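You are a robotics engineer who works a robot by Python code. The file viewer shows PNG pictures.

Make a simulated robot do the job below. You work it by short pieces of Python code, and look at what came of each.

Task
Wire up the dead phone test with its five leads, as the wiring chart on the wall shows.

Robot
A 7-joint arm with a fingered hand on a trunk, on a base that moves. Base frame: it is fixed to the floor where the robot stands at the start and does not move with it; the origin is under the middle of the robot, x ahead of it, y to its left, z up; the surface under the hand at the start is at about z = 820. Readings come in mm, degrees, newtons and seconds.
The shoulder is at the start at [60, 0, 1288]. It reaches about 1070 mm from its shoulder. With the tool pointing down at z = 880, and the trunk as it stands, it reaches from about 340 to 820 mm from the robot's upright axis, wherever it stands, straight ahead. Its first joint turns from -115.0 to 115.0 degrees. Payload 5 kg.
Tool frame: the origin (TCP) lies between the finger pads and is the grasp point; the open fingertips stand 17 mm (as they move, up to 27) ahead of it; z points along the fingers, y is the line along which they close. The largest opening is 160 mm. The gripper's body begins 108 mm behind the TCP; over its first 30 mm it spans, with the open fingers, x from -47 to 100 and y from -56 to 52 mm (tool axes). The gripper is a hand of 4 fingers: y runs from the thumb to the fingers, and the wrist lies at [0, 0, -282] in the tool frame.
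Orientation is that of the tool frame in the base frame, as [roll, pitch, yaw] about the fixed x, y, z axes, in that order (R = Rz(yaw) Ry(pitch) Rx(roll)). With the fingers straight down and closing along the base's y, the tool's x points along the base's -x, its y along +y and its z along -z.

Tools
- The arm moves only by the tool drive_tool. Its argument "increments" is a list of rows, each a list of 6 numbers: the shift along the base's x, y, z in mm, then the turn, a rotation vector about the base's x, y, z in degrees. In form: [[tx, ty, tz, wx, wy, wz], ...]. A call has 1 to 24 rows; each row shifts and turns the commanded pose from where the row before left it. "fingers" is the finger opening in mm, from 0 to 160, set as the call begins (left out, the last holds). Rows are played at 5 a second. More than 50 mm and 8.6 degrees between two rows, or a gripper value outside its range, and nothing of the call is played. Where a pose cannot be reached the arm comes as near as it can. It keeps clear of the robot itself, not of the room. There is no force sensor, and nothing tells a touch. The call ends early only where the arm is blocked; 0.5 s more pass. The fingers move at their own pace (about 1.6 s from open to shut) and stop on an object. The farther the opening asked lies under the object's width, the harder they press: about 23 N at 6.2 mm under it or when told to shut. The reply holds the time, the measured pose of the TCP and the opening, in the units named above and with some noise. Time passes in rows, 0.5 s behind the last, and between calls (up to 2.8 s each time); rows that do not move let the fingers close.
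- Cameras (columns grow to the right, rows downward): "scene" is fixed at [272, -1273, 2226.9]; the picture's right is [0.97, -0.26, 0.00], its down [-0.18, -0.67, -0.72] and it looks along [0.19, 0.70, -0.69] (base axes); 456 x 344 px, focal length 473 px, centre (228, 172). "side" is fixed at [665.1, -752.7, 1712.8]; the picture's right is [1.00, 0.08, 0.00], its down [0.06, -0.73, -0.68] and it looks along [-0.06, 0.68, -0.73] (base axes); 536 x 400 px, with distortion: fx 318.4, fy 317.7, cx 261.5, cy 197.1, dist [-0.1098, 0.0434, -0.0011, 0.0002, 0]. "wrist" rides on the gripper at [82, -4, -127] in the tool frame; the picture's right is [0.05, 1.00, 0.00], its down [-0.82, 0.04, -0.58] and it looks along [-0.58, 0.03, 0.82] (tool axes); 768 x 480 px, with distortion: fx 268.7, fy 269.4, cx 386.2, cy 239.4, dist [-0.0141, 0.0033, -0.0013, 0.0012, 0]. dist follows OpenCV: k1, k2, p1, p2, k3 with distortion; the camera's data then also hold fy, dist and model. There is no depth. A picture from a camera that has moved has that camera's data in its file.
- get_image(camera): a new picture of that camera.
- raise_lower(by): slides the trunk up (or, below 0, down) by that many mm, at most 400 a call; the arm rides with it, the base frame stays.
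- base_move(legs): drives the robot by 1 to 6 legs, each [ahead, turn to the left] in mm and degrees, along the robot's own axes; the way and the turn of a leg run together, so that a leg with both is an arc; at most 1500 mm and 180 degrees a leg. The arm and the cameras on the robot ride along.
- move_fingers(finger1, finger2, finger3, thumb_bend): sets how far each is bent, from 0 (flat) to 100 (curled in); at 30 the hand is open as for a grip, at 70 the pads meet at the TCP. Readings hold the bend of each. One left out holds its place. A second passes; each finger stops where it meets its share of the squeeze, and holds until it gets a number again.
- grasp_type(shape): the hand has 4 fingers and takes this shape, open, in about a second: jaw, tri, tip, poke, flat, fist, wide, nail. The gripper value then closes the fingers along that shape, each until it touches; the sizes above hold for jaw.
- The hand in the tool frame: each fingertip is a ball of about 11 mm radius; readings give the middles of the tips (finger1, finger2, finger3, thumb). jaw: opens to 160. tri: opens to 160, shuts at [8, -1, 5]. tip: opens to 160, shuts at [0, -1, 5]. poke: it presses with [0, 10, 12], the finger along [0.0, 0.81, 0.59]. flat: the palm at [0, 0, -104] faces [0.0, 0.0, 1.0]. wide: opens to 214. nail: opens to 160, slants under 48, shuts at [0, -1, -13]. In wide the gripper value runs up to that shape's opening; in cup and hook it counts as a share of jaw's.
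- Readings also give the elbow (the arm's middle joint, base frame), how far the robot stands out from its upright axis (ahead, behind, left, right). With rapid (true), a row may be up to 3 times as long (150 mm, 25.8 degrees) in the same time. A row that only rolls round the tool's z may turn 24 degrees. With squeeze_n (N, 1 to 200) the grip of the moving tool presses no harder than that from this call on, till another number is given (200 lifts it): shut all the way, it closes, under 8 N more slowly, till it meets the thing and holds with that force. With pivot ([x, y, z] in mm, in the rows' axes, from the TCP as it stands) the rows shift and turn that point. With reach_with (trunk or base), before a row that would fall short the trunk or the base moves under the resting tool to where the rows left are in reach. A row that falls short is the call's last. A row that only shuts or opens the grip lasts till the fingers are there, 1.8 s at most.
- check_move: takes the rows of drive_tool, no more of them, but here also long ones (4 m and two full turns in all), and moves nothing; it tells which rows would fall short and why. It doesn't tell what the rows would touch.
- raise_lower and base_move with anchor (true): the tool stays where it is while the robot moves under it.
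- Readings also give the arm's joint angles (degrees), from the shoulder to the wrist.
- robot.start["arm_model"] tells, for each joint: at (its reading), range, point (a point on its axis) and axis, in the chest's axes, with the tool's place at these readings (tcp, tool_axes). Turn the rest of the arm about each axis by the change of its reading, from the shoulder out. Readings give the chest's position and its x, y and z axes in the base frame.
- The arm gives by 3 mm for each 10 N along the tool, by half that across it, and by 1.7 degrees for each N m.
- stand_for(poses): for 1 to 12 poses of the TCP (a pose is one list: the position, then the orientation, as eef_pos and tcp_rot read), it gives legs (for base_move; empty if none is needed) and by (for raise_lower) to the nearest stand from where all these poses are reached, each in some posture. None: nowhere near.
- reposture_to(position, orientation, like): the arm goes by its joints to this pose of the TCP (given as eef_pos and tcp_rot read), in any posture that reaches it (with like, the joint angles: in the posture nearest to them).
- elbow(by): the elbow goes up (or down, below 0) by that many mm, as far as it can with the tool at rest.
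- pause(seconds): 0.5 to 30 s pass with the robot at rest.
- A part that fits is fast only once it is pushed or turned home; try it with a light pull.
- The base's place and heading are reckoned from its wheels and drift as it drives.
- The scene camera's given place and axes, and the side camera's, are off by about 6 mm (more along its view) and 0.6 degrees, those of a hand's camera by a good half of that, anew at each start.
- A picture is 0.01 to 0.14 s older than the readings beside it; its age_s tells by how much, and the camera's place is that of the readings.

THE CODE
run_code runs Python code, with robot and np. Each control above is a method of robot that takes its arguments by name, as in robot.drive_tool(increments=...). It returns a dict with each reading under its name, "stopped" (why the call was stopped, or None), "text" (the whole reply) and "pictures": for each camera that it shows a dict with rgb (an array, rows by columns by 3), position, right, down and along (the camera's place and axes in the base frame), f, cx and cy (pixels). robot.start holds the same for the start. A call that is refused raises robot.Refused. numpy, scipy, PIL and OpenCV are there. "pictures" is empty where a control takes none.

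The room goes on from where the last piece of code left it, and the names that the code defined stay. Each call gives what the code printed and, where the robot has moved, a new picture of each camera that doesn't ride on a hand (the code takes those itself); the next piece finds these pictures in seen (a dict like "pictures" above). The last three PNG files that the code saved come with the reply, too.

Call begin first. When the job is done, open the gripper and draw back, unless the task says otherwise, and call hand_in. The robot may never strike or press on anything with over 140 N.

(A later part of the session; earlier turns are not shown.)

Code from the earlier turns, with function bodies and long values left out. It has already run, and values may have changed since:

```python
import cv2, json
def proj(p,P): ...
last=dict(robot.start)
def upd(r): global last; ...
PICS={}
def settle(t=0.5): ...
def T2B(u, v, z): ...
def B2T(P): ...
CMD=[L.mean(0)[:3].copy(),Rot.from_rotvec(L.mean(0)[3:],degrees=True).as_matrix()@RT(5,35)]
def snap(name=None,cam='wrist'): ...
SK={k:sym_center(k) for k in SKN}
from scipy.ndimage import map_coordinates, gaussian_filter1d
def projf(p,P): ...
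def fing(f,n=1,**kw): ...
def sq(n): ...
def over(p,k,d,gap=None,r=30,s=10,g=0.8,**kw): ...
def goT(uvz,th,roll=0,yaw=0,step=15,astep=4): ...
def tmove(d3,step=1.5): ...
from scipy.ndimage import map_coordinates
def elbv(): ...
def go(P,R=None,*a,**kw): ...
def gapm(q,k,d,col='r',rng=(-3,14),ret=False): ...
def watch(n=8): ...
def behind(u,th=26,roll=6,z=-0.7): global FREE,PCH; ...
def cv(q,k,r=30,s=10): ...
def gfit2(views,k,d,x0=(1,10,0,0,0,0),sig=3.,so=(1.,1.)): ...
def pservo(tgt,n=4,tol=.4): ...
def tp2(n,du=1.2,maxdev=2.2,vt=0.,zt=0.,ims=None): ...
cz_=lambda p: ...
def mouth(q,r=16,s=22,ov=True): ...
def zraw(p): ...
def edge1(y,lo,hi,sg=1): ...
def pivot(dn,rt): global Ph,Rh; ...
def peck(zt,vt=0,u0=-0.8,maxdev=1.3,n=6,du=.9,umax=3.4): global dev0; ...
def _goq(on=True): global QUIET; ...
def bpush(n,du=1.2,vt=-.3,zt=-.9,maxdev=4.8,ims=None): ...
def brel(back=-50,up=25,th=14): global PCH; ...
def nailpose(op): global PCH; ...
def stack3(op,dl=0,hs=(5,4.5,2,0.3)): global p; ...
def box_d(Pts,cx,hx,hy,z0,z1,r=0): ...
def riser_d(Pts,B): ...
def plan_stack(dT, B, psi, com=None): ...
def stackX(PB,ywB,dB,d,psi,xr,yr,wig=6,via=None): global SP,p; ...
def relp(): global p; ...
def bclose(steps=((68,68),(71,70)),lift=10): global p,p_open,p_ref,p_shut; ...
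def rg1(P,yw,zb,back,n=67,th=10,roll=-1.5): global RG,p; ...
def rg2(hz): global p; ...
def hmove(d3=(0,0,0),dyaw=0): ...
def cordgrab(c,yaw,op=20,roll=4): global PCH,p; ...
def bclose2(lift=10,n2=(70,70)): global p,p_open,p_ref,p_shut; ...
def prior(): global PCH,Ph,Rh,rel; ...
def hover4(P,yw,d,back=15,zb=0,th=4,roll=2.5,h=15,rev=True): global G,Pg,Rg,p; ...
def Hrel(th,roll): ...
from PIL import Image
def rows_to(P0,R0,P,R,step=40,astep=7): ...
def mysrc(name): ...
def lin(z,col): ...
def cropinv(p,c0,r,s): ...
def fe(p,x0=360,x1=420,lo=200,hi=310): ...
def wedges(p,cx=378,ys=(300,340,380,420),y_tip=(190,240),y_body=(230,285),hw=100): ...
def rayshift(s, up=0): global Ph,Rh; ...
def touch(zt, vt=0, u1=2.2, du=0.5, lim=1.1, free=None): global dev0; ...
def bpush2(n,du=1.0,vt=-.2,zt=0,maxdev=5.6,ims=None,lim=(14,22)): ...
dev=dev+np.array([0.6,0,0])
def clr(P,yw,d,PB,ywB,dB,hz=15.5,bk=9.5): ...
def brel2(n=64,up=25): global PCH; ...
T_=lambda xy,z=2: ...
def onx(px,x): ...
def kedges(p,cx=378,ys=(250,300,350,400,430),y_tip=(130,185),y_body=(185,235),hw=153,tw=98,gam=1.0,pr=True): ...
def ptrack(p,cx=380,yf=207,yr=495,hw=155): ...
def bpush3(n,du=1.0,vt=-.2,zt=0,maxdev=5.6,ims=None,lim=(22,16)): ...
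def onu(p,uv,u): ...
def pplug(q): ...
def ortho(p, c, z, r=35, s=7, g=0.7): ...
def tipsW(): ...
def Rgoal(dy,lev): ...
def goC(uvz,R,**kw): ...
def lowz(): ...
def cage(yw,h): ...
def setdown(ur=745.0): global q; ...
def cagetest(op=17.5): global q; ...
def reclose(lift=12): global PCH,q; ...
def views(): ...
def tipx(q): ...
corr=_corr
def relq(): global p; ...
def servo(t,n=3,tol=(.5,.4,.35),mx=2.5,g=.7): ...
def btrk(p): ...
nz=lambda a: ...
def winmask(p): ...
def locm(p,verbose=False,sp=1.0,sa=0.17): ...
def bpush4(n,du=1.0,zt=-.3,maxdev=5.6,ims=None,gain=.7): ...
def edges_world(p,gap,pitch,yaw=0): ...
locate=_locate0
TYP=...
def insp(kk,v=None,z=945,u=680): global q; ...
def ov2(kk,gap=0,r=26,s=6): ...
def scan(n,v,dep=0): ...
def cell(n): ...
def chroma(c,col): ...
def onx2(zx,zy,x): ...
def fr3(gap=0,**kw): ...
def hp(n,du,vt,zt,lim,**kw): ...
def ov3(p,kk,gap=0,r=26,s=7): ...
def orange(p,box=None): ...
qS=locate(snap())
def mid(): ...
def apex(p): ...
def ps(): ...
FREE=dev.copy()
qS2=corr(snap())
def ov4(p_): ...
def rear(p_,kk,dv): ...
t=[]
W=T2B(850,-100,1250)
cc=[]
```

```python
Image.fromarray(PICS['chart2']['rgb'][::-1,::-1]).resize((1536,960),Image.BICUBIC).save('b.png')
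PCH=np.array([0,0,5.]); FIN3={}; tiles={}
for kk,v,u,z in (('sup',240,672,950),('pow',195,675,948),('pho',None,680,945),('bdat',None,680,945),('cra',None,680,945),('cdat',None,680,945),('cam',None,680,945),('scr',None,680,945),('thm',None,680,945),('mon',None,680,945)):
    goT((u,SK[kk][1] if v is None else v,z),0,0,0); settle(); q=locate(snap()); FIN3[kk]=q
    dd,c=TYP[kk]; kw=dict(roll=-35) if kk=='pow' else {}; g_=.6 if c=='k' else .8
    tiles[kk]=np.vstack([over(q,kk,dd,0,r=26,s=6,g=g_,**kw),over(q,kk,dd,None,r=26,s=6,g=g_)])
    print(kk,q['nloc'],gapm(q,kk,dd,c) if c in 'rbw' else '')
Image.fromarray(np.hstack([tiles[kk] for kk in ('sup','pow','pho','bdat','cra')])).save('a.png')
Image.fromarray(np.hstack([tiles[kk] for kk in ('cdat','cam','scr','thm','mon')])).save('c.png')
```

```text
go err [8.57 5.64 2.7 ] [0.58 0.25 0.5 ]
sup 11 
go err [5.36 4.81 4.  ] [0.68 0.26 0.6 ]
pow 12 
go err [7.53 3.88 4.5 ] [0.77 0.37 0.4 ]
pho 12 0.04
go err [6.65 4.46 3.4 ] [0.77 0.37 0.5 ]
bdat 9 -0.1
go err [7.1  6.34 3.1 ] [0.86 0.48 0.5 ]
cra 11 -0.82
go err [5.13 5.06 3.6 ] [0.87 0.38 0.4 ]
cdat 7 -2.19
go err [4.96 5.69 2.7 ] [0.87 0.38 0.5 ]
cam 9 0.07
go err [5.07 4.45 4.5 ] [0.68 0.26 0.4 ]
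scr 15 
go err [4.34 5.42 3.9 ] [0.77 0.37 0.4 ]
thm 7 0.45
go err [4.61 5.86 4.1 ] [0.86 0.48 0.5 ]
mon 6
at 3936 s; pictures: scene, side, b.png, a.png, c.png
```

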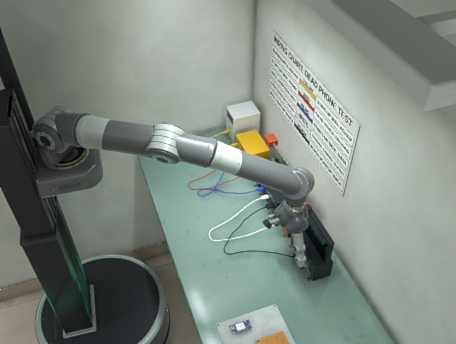

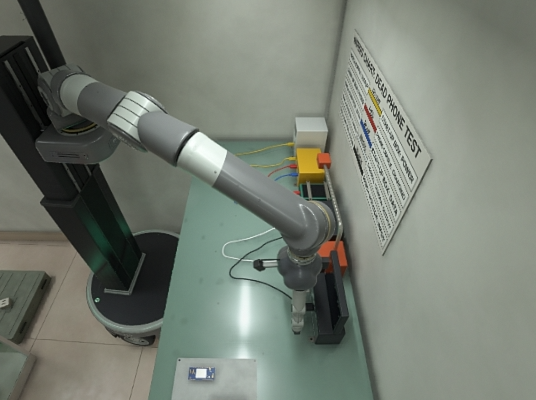

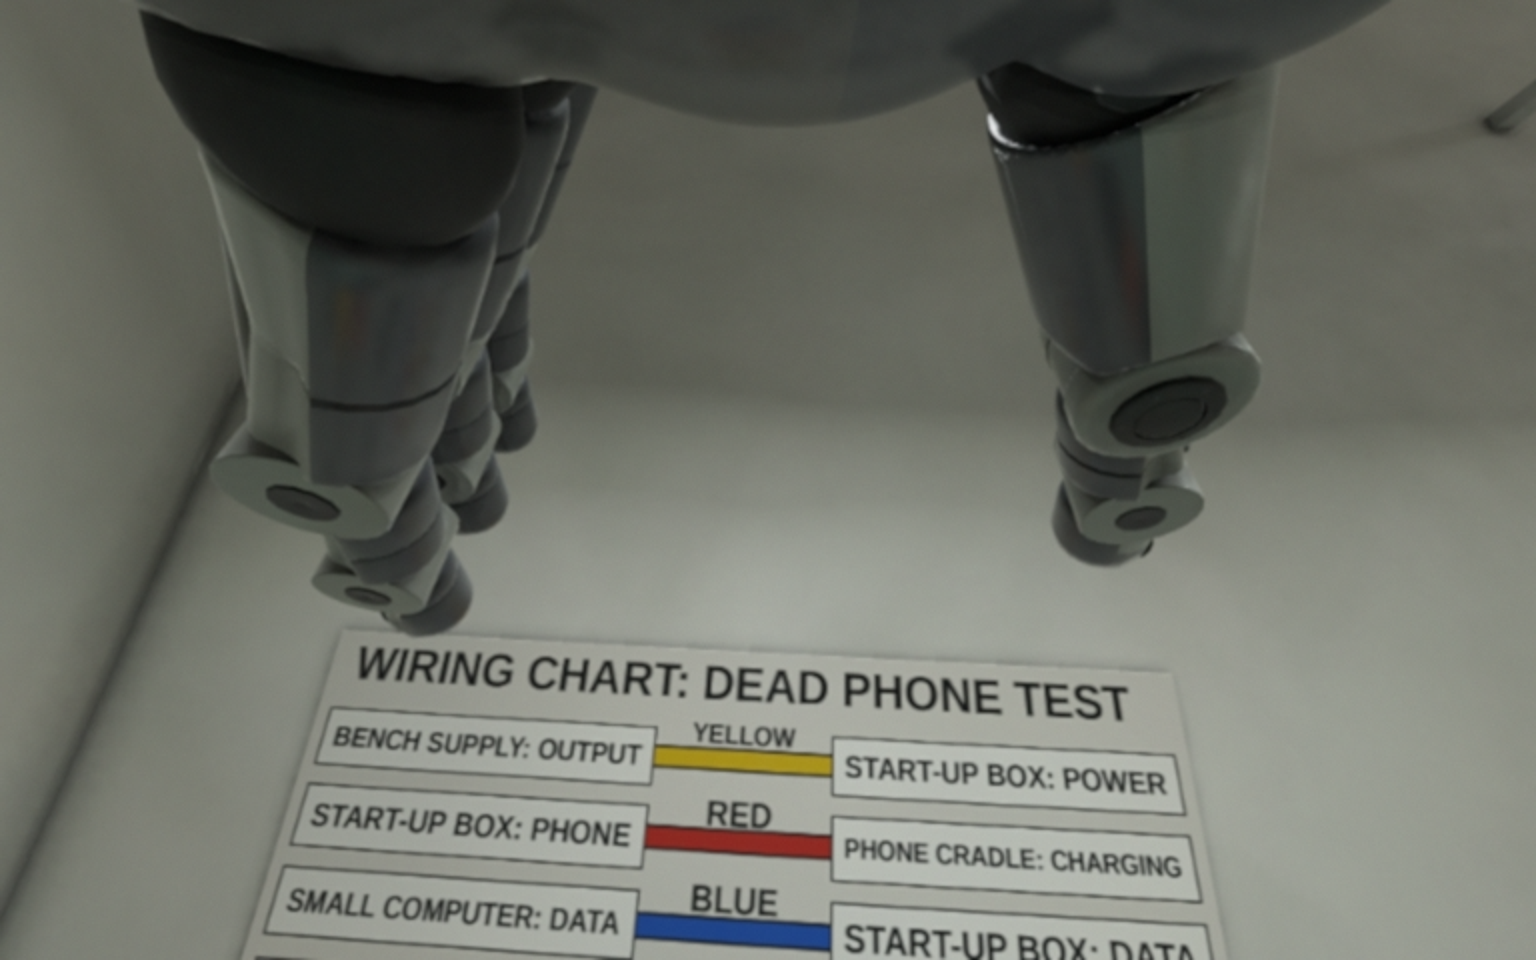

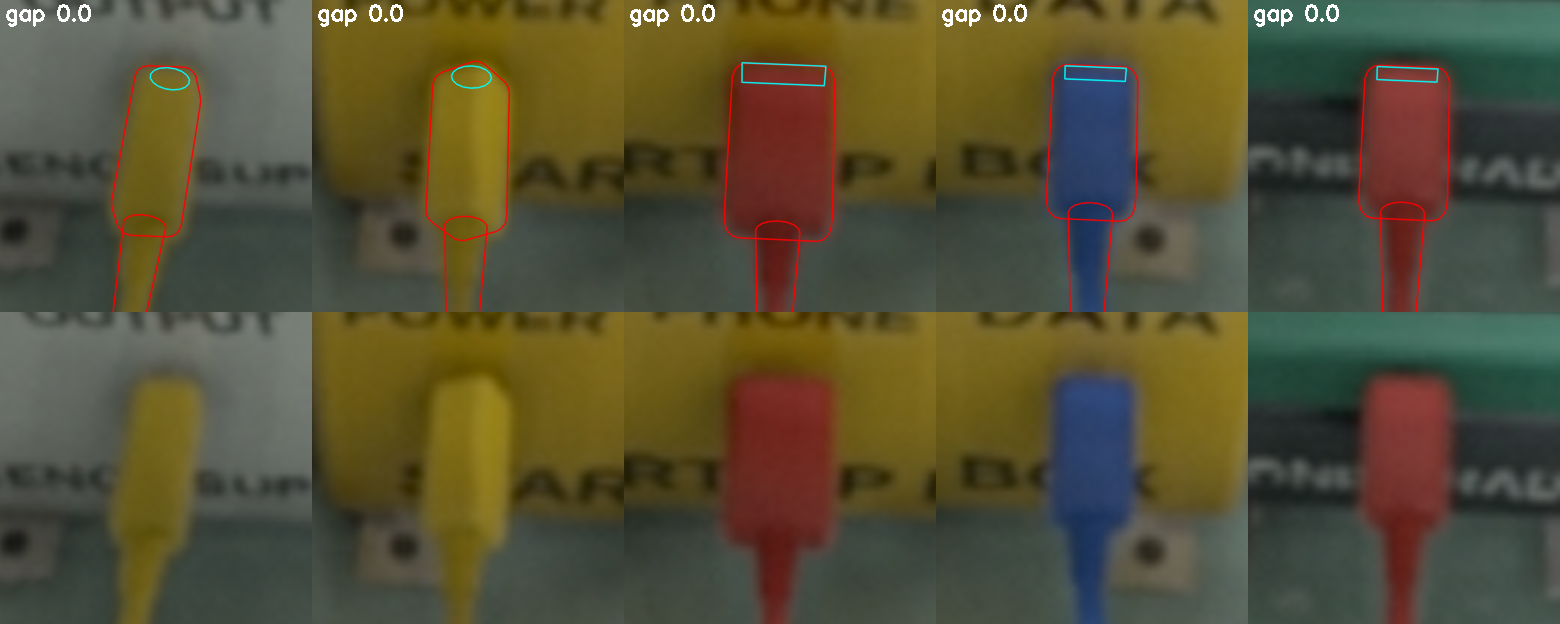

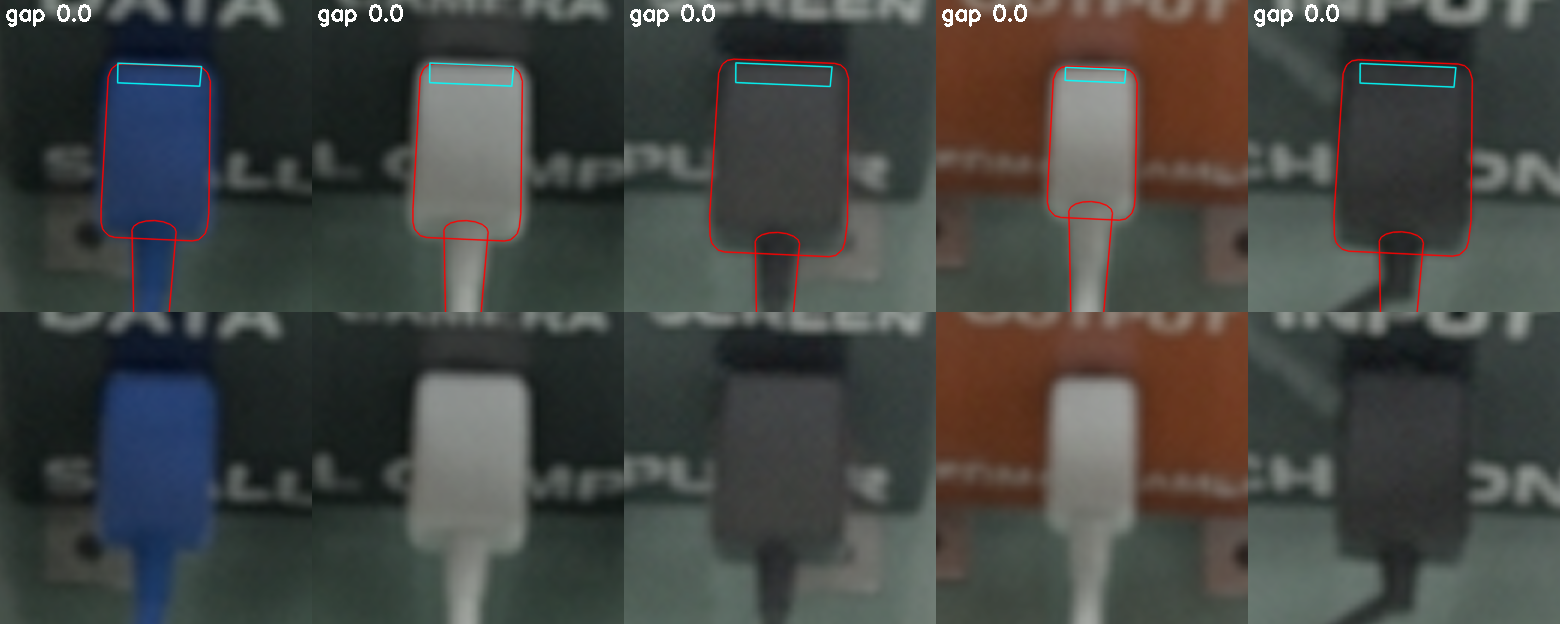

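```python
goT((620,-400,1020),0,0,0,step=20); settle()
goT((500,-80,1080),0,0,0,step=25); settle(2); print(last['eef_pos'],last['width'],last['elbow'],last['stopped'])
pF=snap()
Image.fromarray(PICS['chart1']['rgb'][::-1,::-1]).resize((1536,960),Image.BICUBIC).save('b.png')
Image.fromarray(pF['rgb'][::-1,::-1]).resize((1536,960),Image.BICUBIC).save('c.png')
s_=robot.get_image(camera='side')['pictures']['side']; s2=robot.get_image(camera='scene')['pictures']['scene']
s0=robot.start['pictures']
top=np.hstack([cv2.resize(s0['side']['rgb'][100:400,130:400],None,fx=2.5,fy=2.5,interpolation=cv2.INTER_CUBIC),cv2.resize(s_['rgb'][100:400,130:400],None,fx=2.5,fy=2.5,interpolation=cv2.INTER_CUBIC)])
bot=np.hstack([cv2.resize(s0['scene']['rgb'][90:344,120:390],None,fx=2.5,fy=2.5,interpolation=cv2.INTER_CUBIC),cv2.resize(s2['rgb'][90:344,120:390],None,fx=2.5,fy=2.5,interpolation=cv2.INTER_CUBIC)])
Image.fromarray(np.vstack([top,bot])).save('a.png')
```

```text
go err [4.9  5.74 3.5 ] [0.59 0.15 0.4 ]
go err [6.03 5.82 5.2 ] [0.39 0.14 0.3 ]
[511.3, -30.8, 1090.0] 159.2 [222.3, -113.3, 1626.3] None
at 3943 s; pictures: scene, side, b.png, c.png, a.png
```

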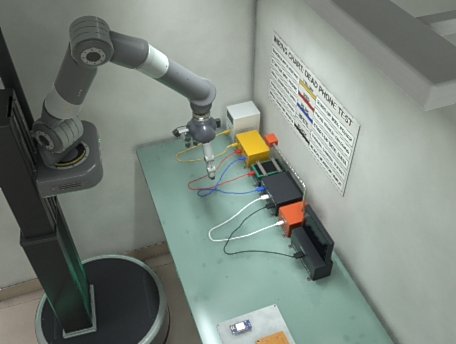

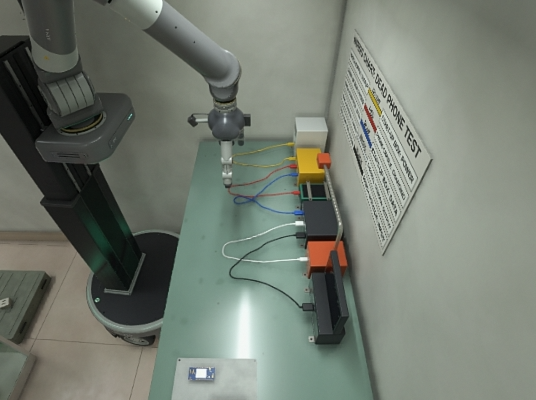

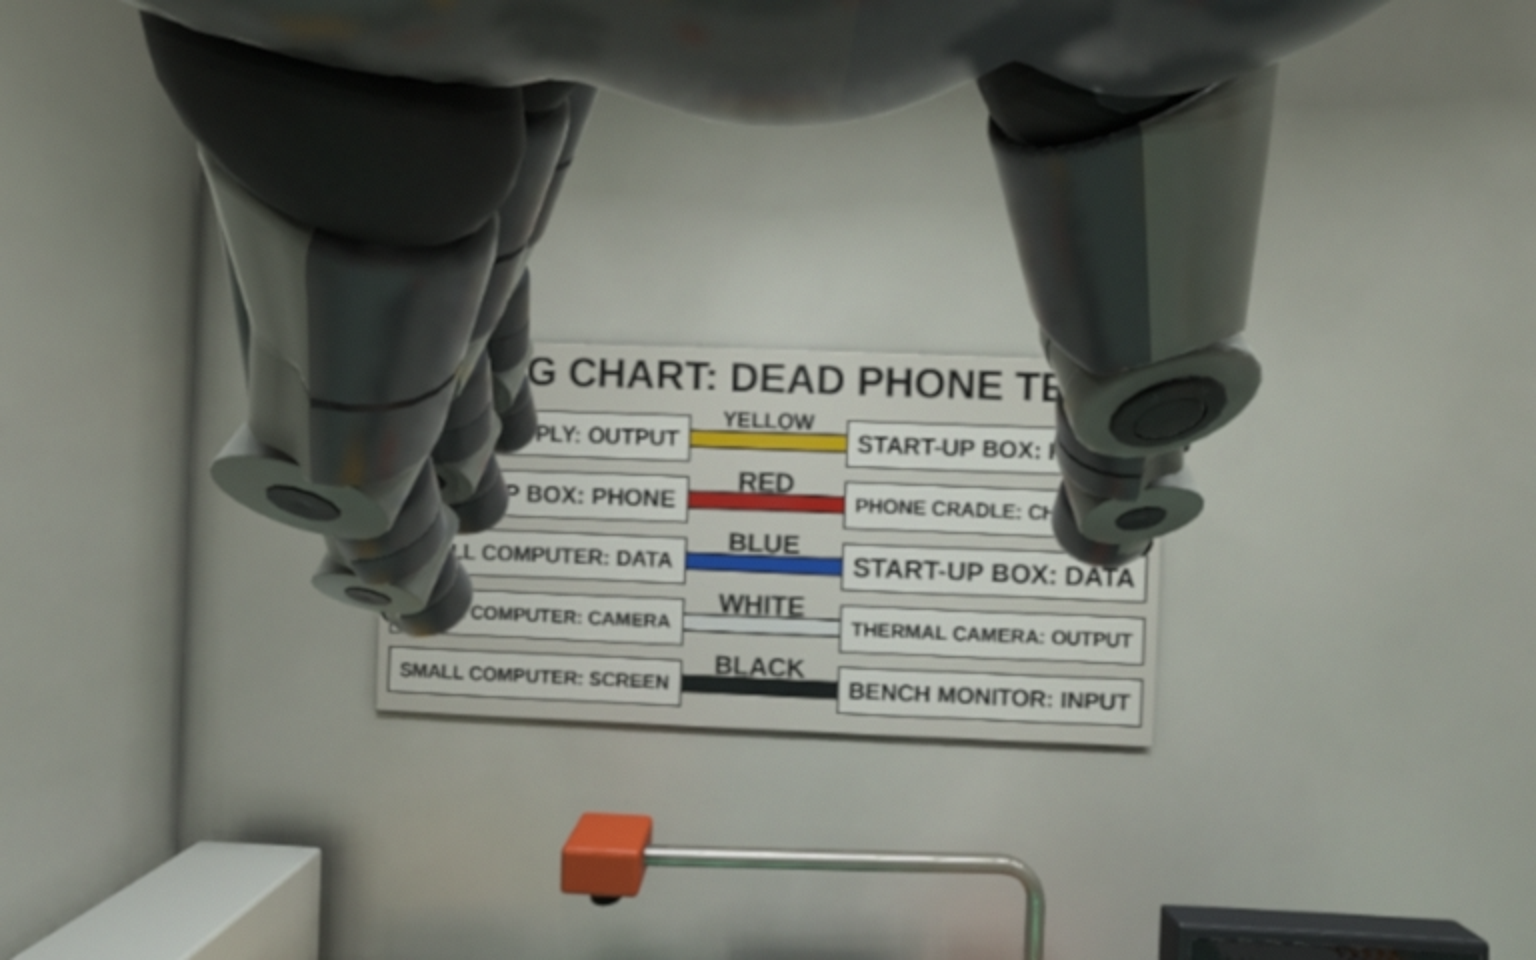

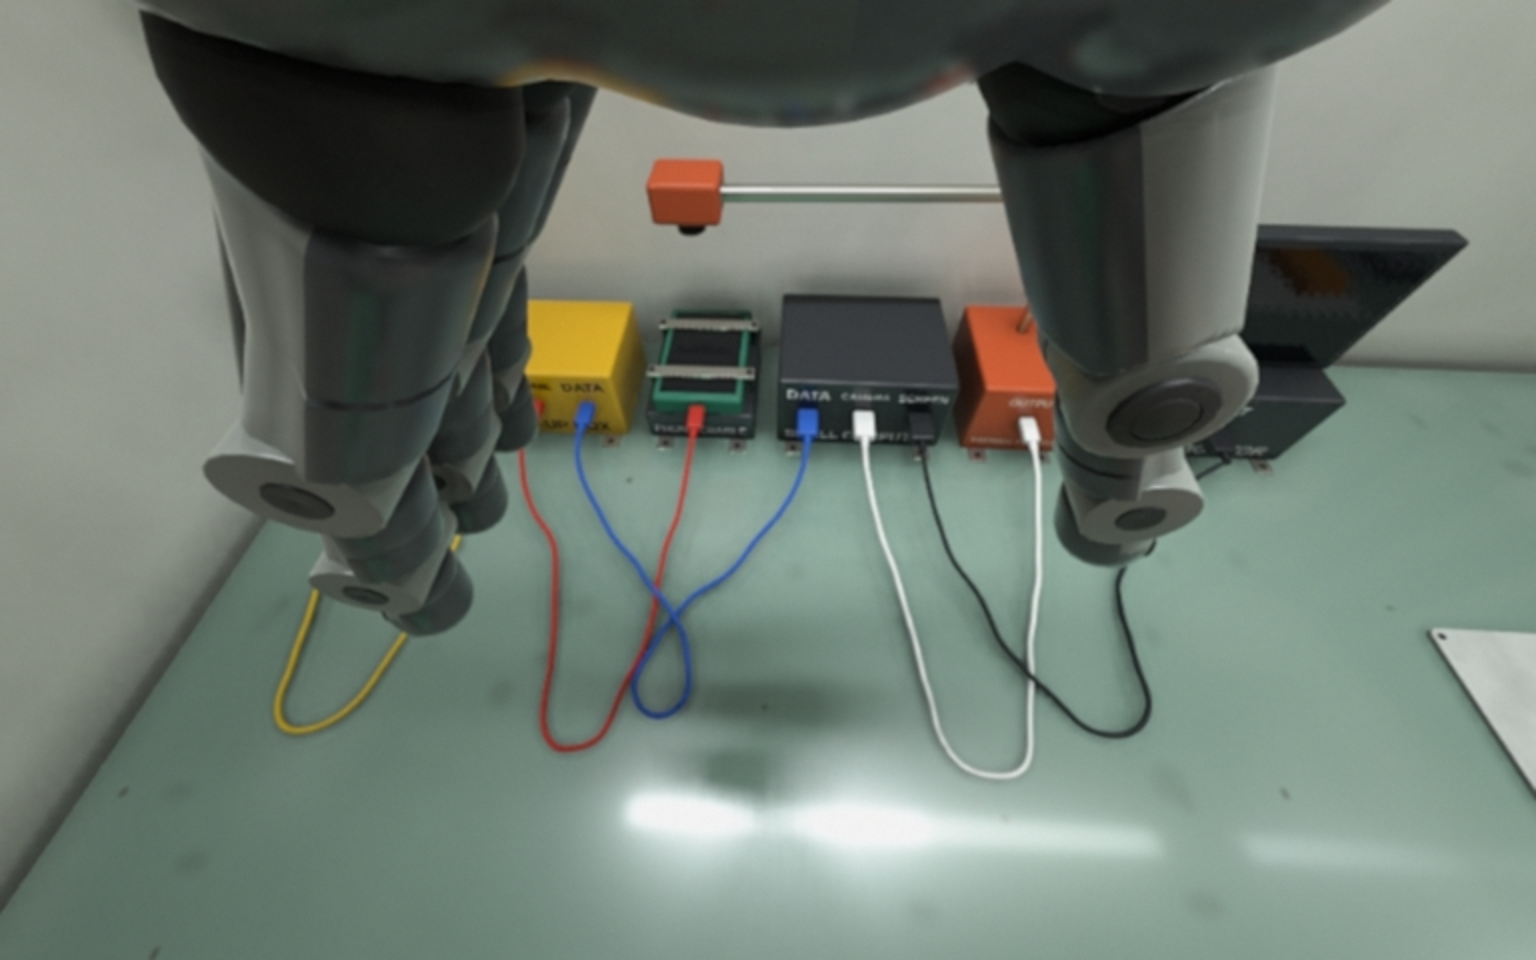

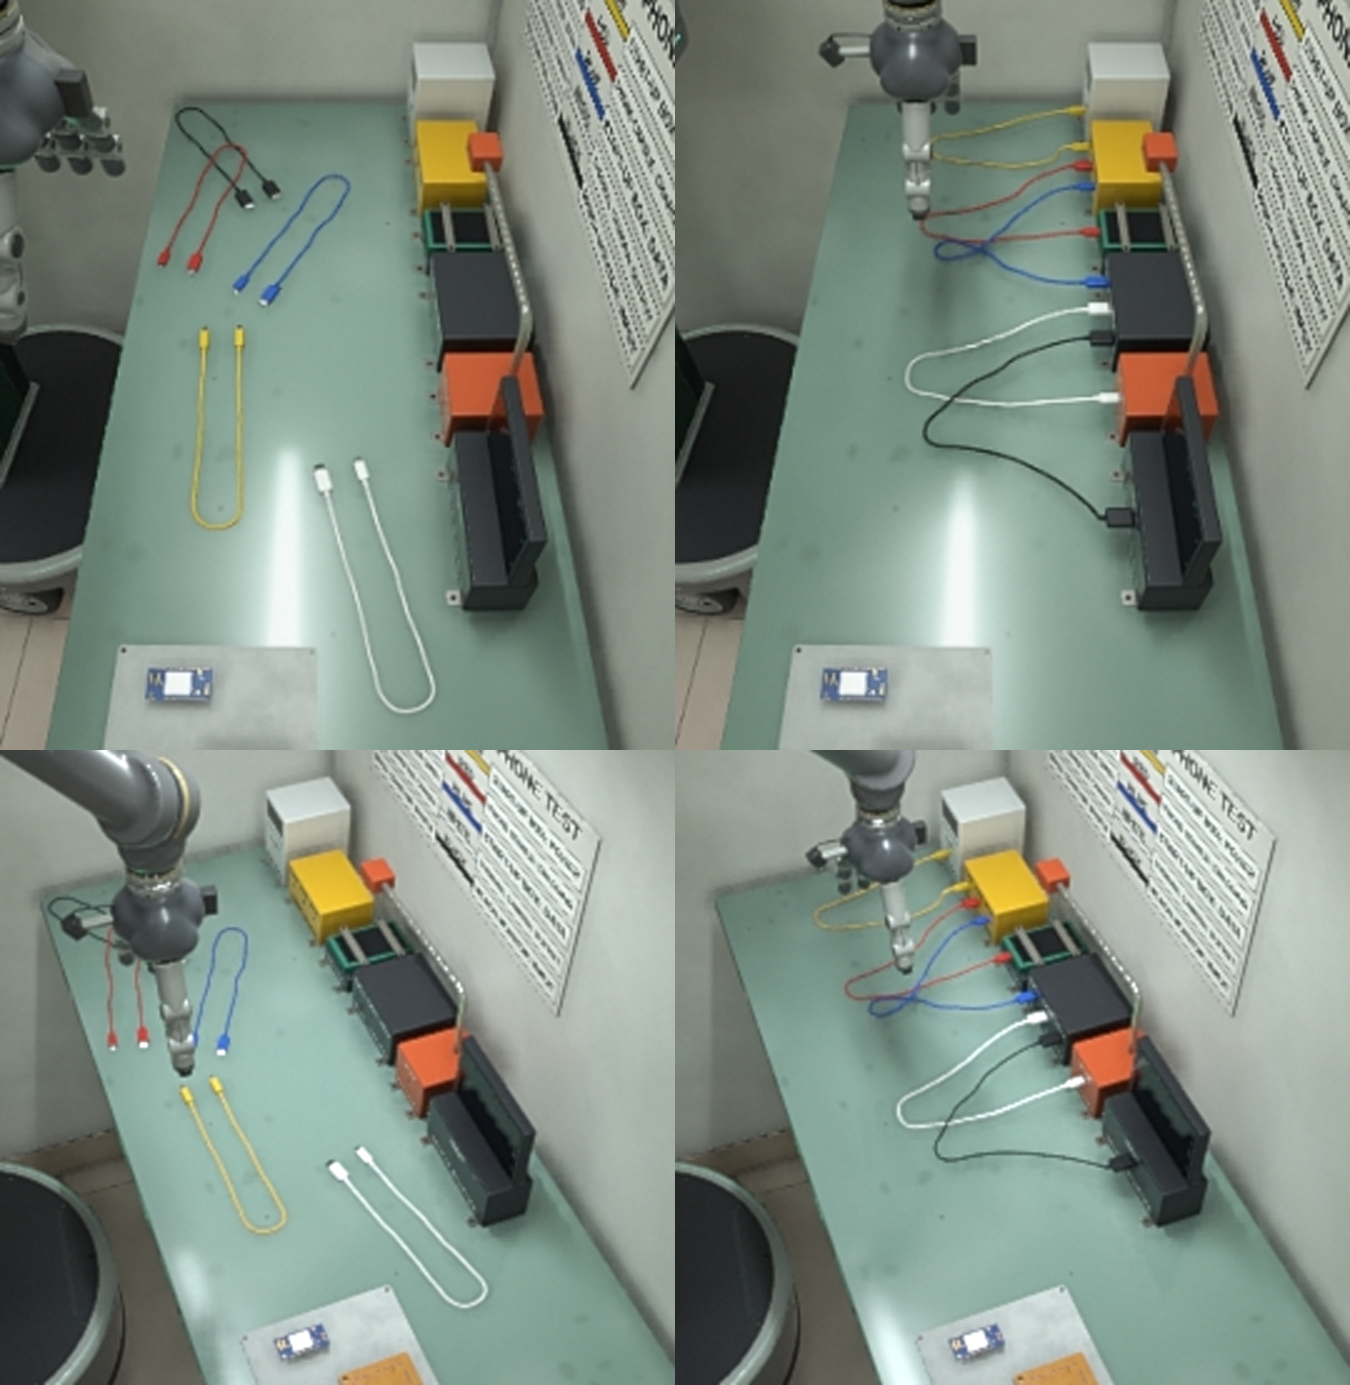

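Request:
hand_in()

```text
Handed in.
```

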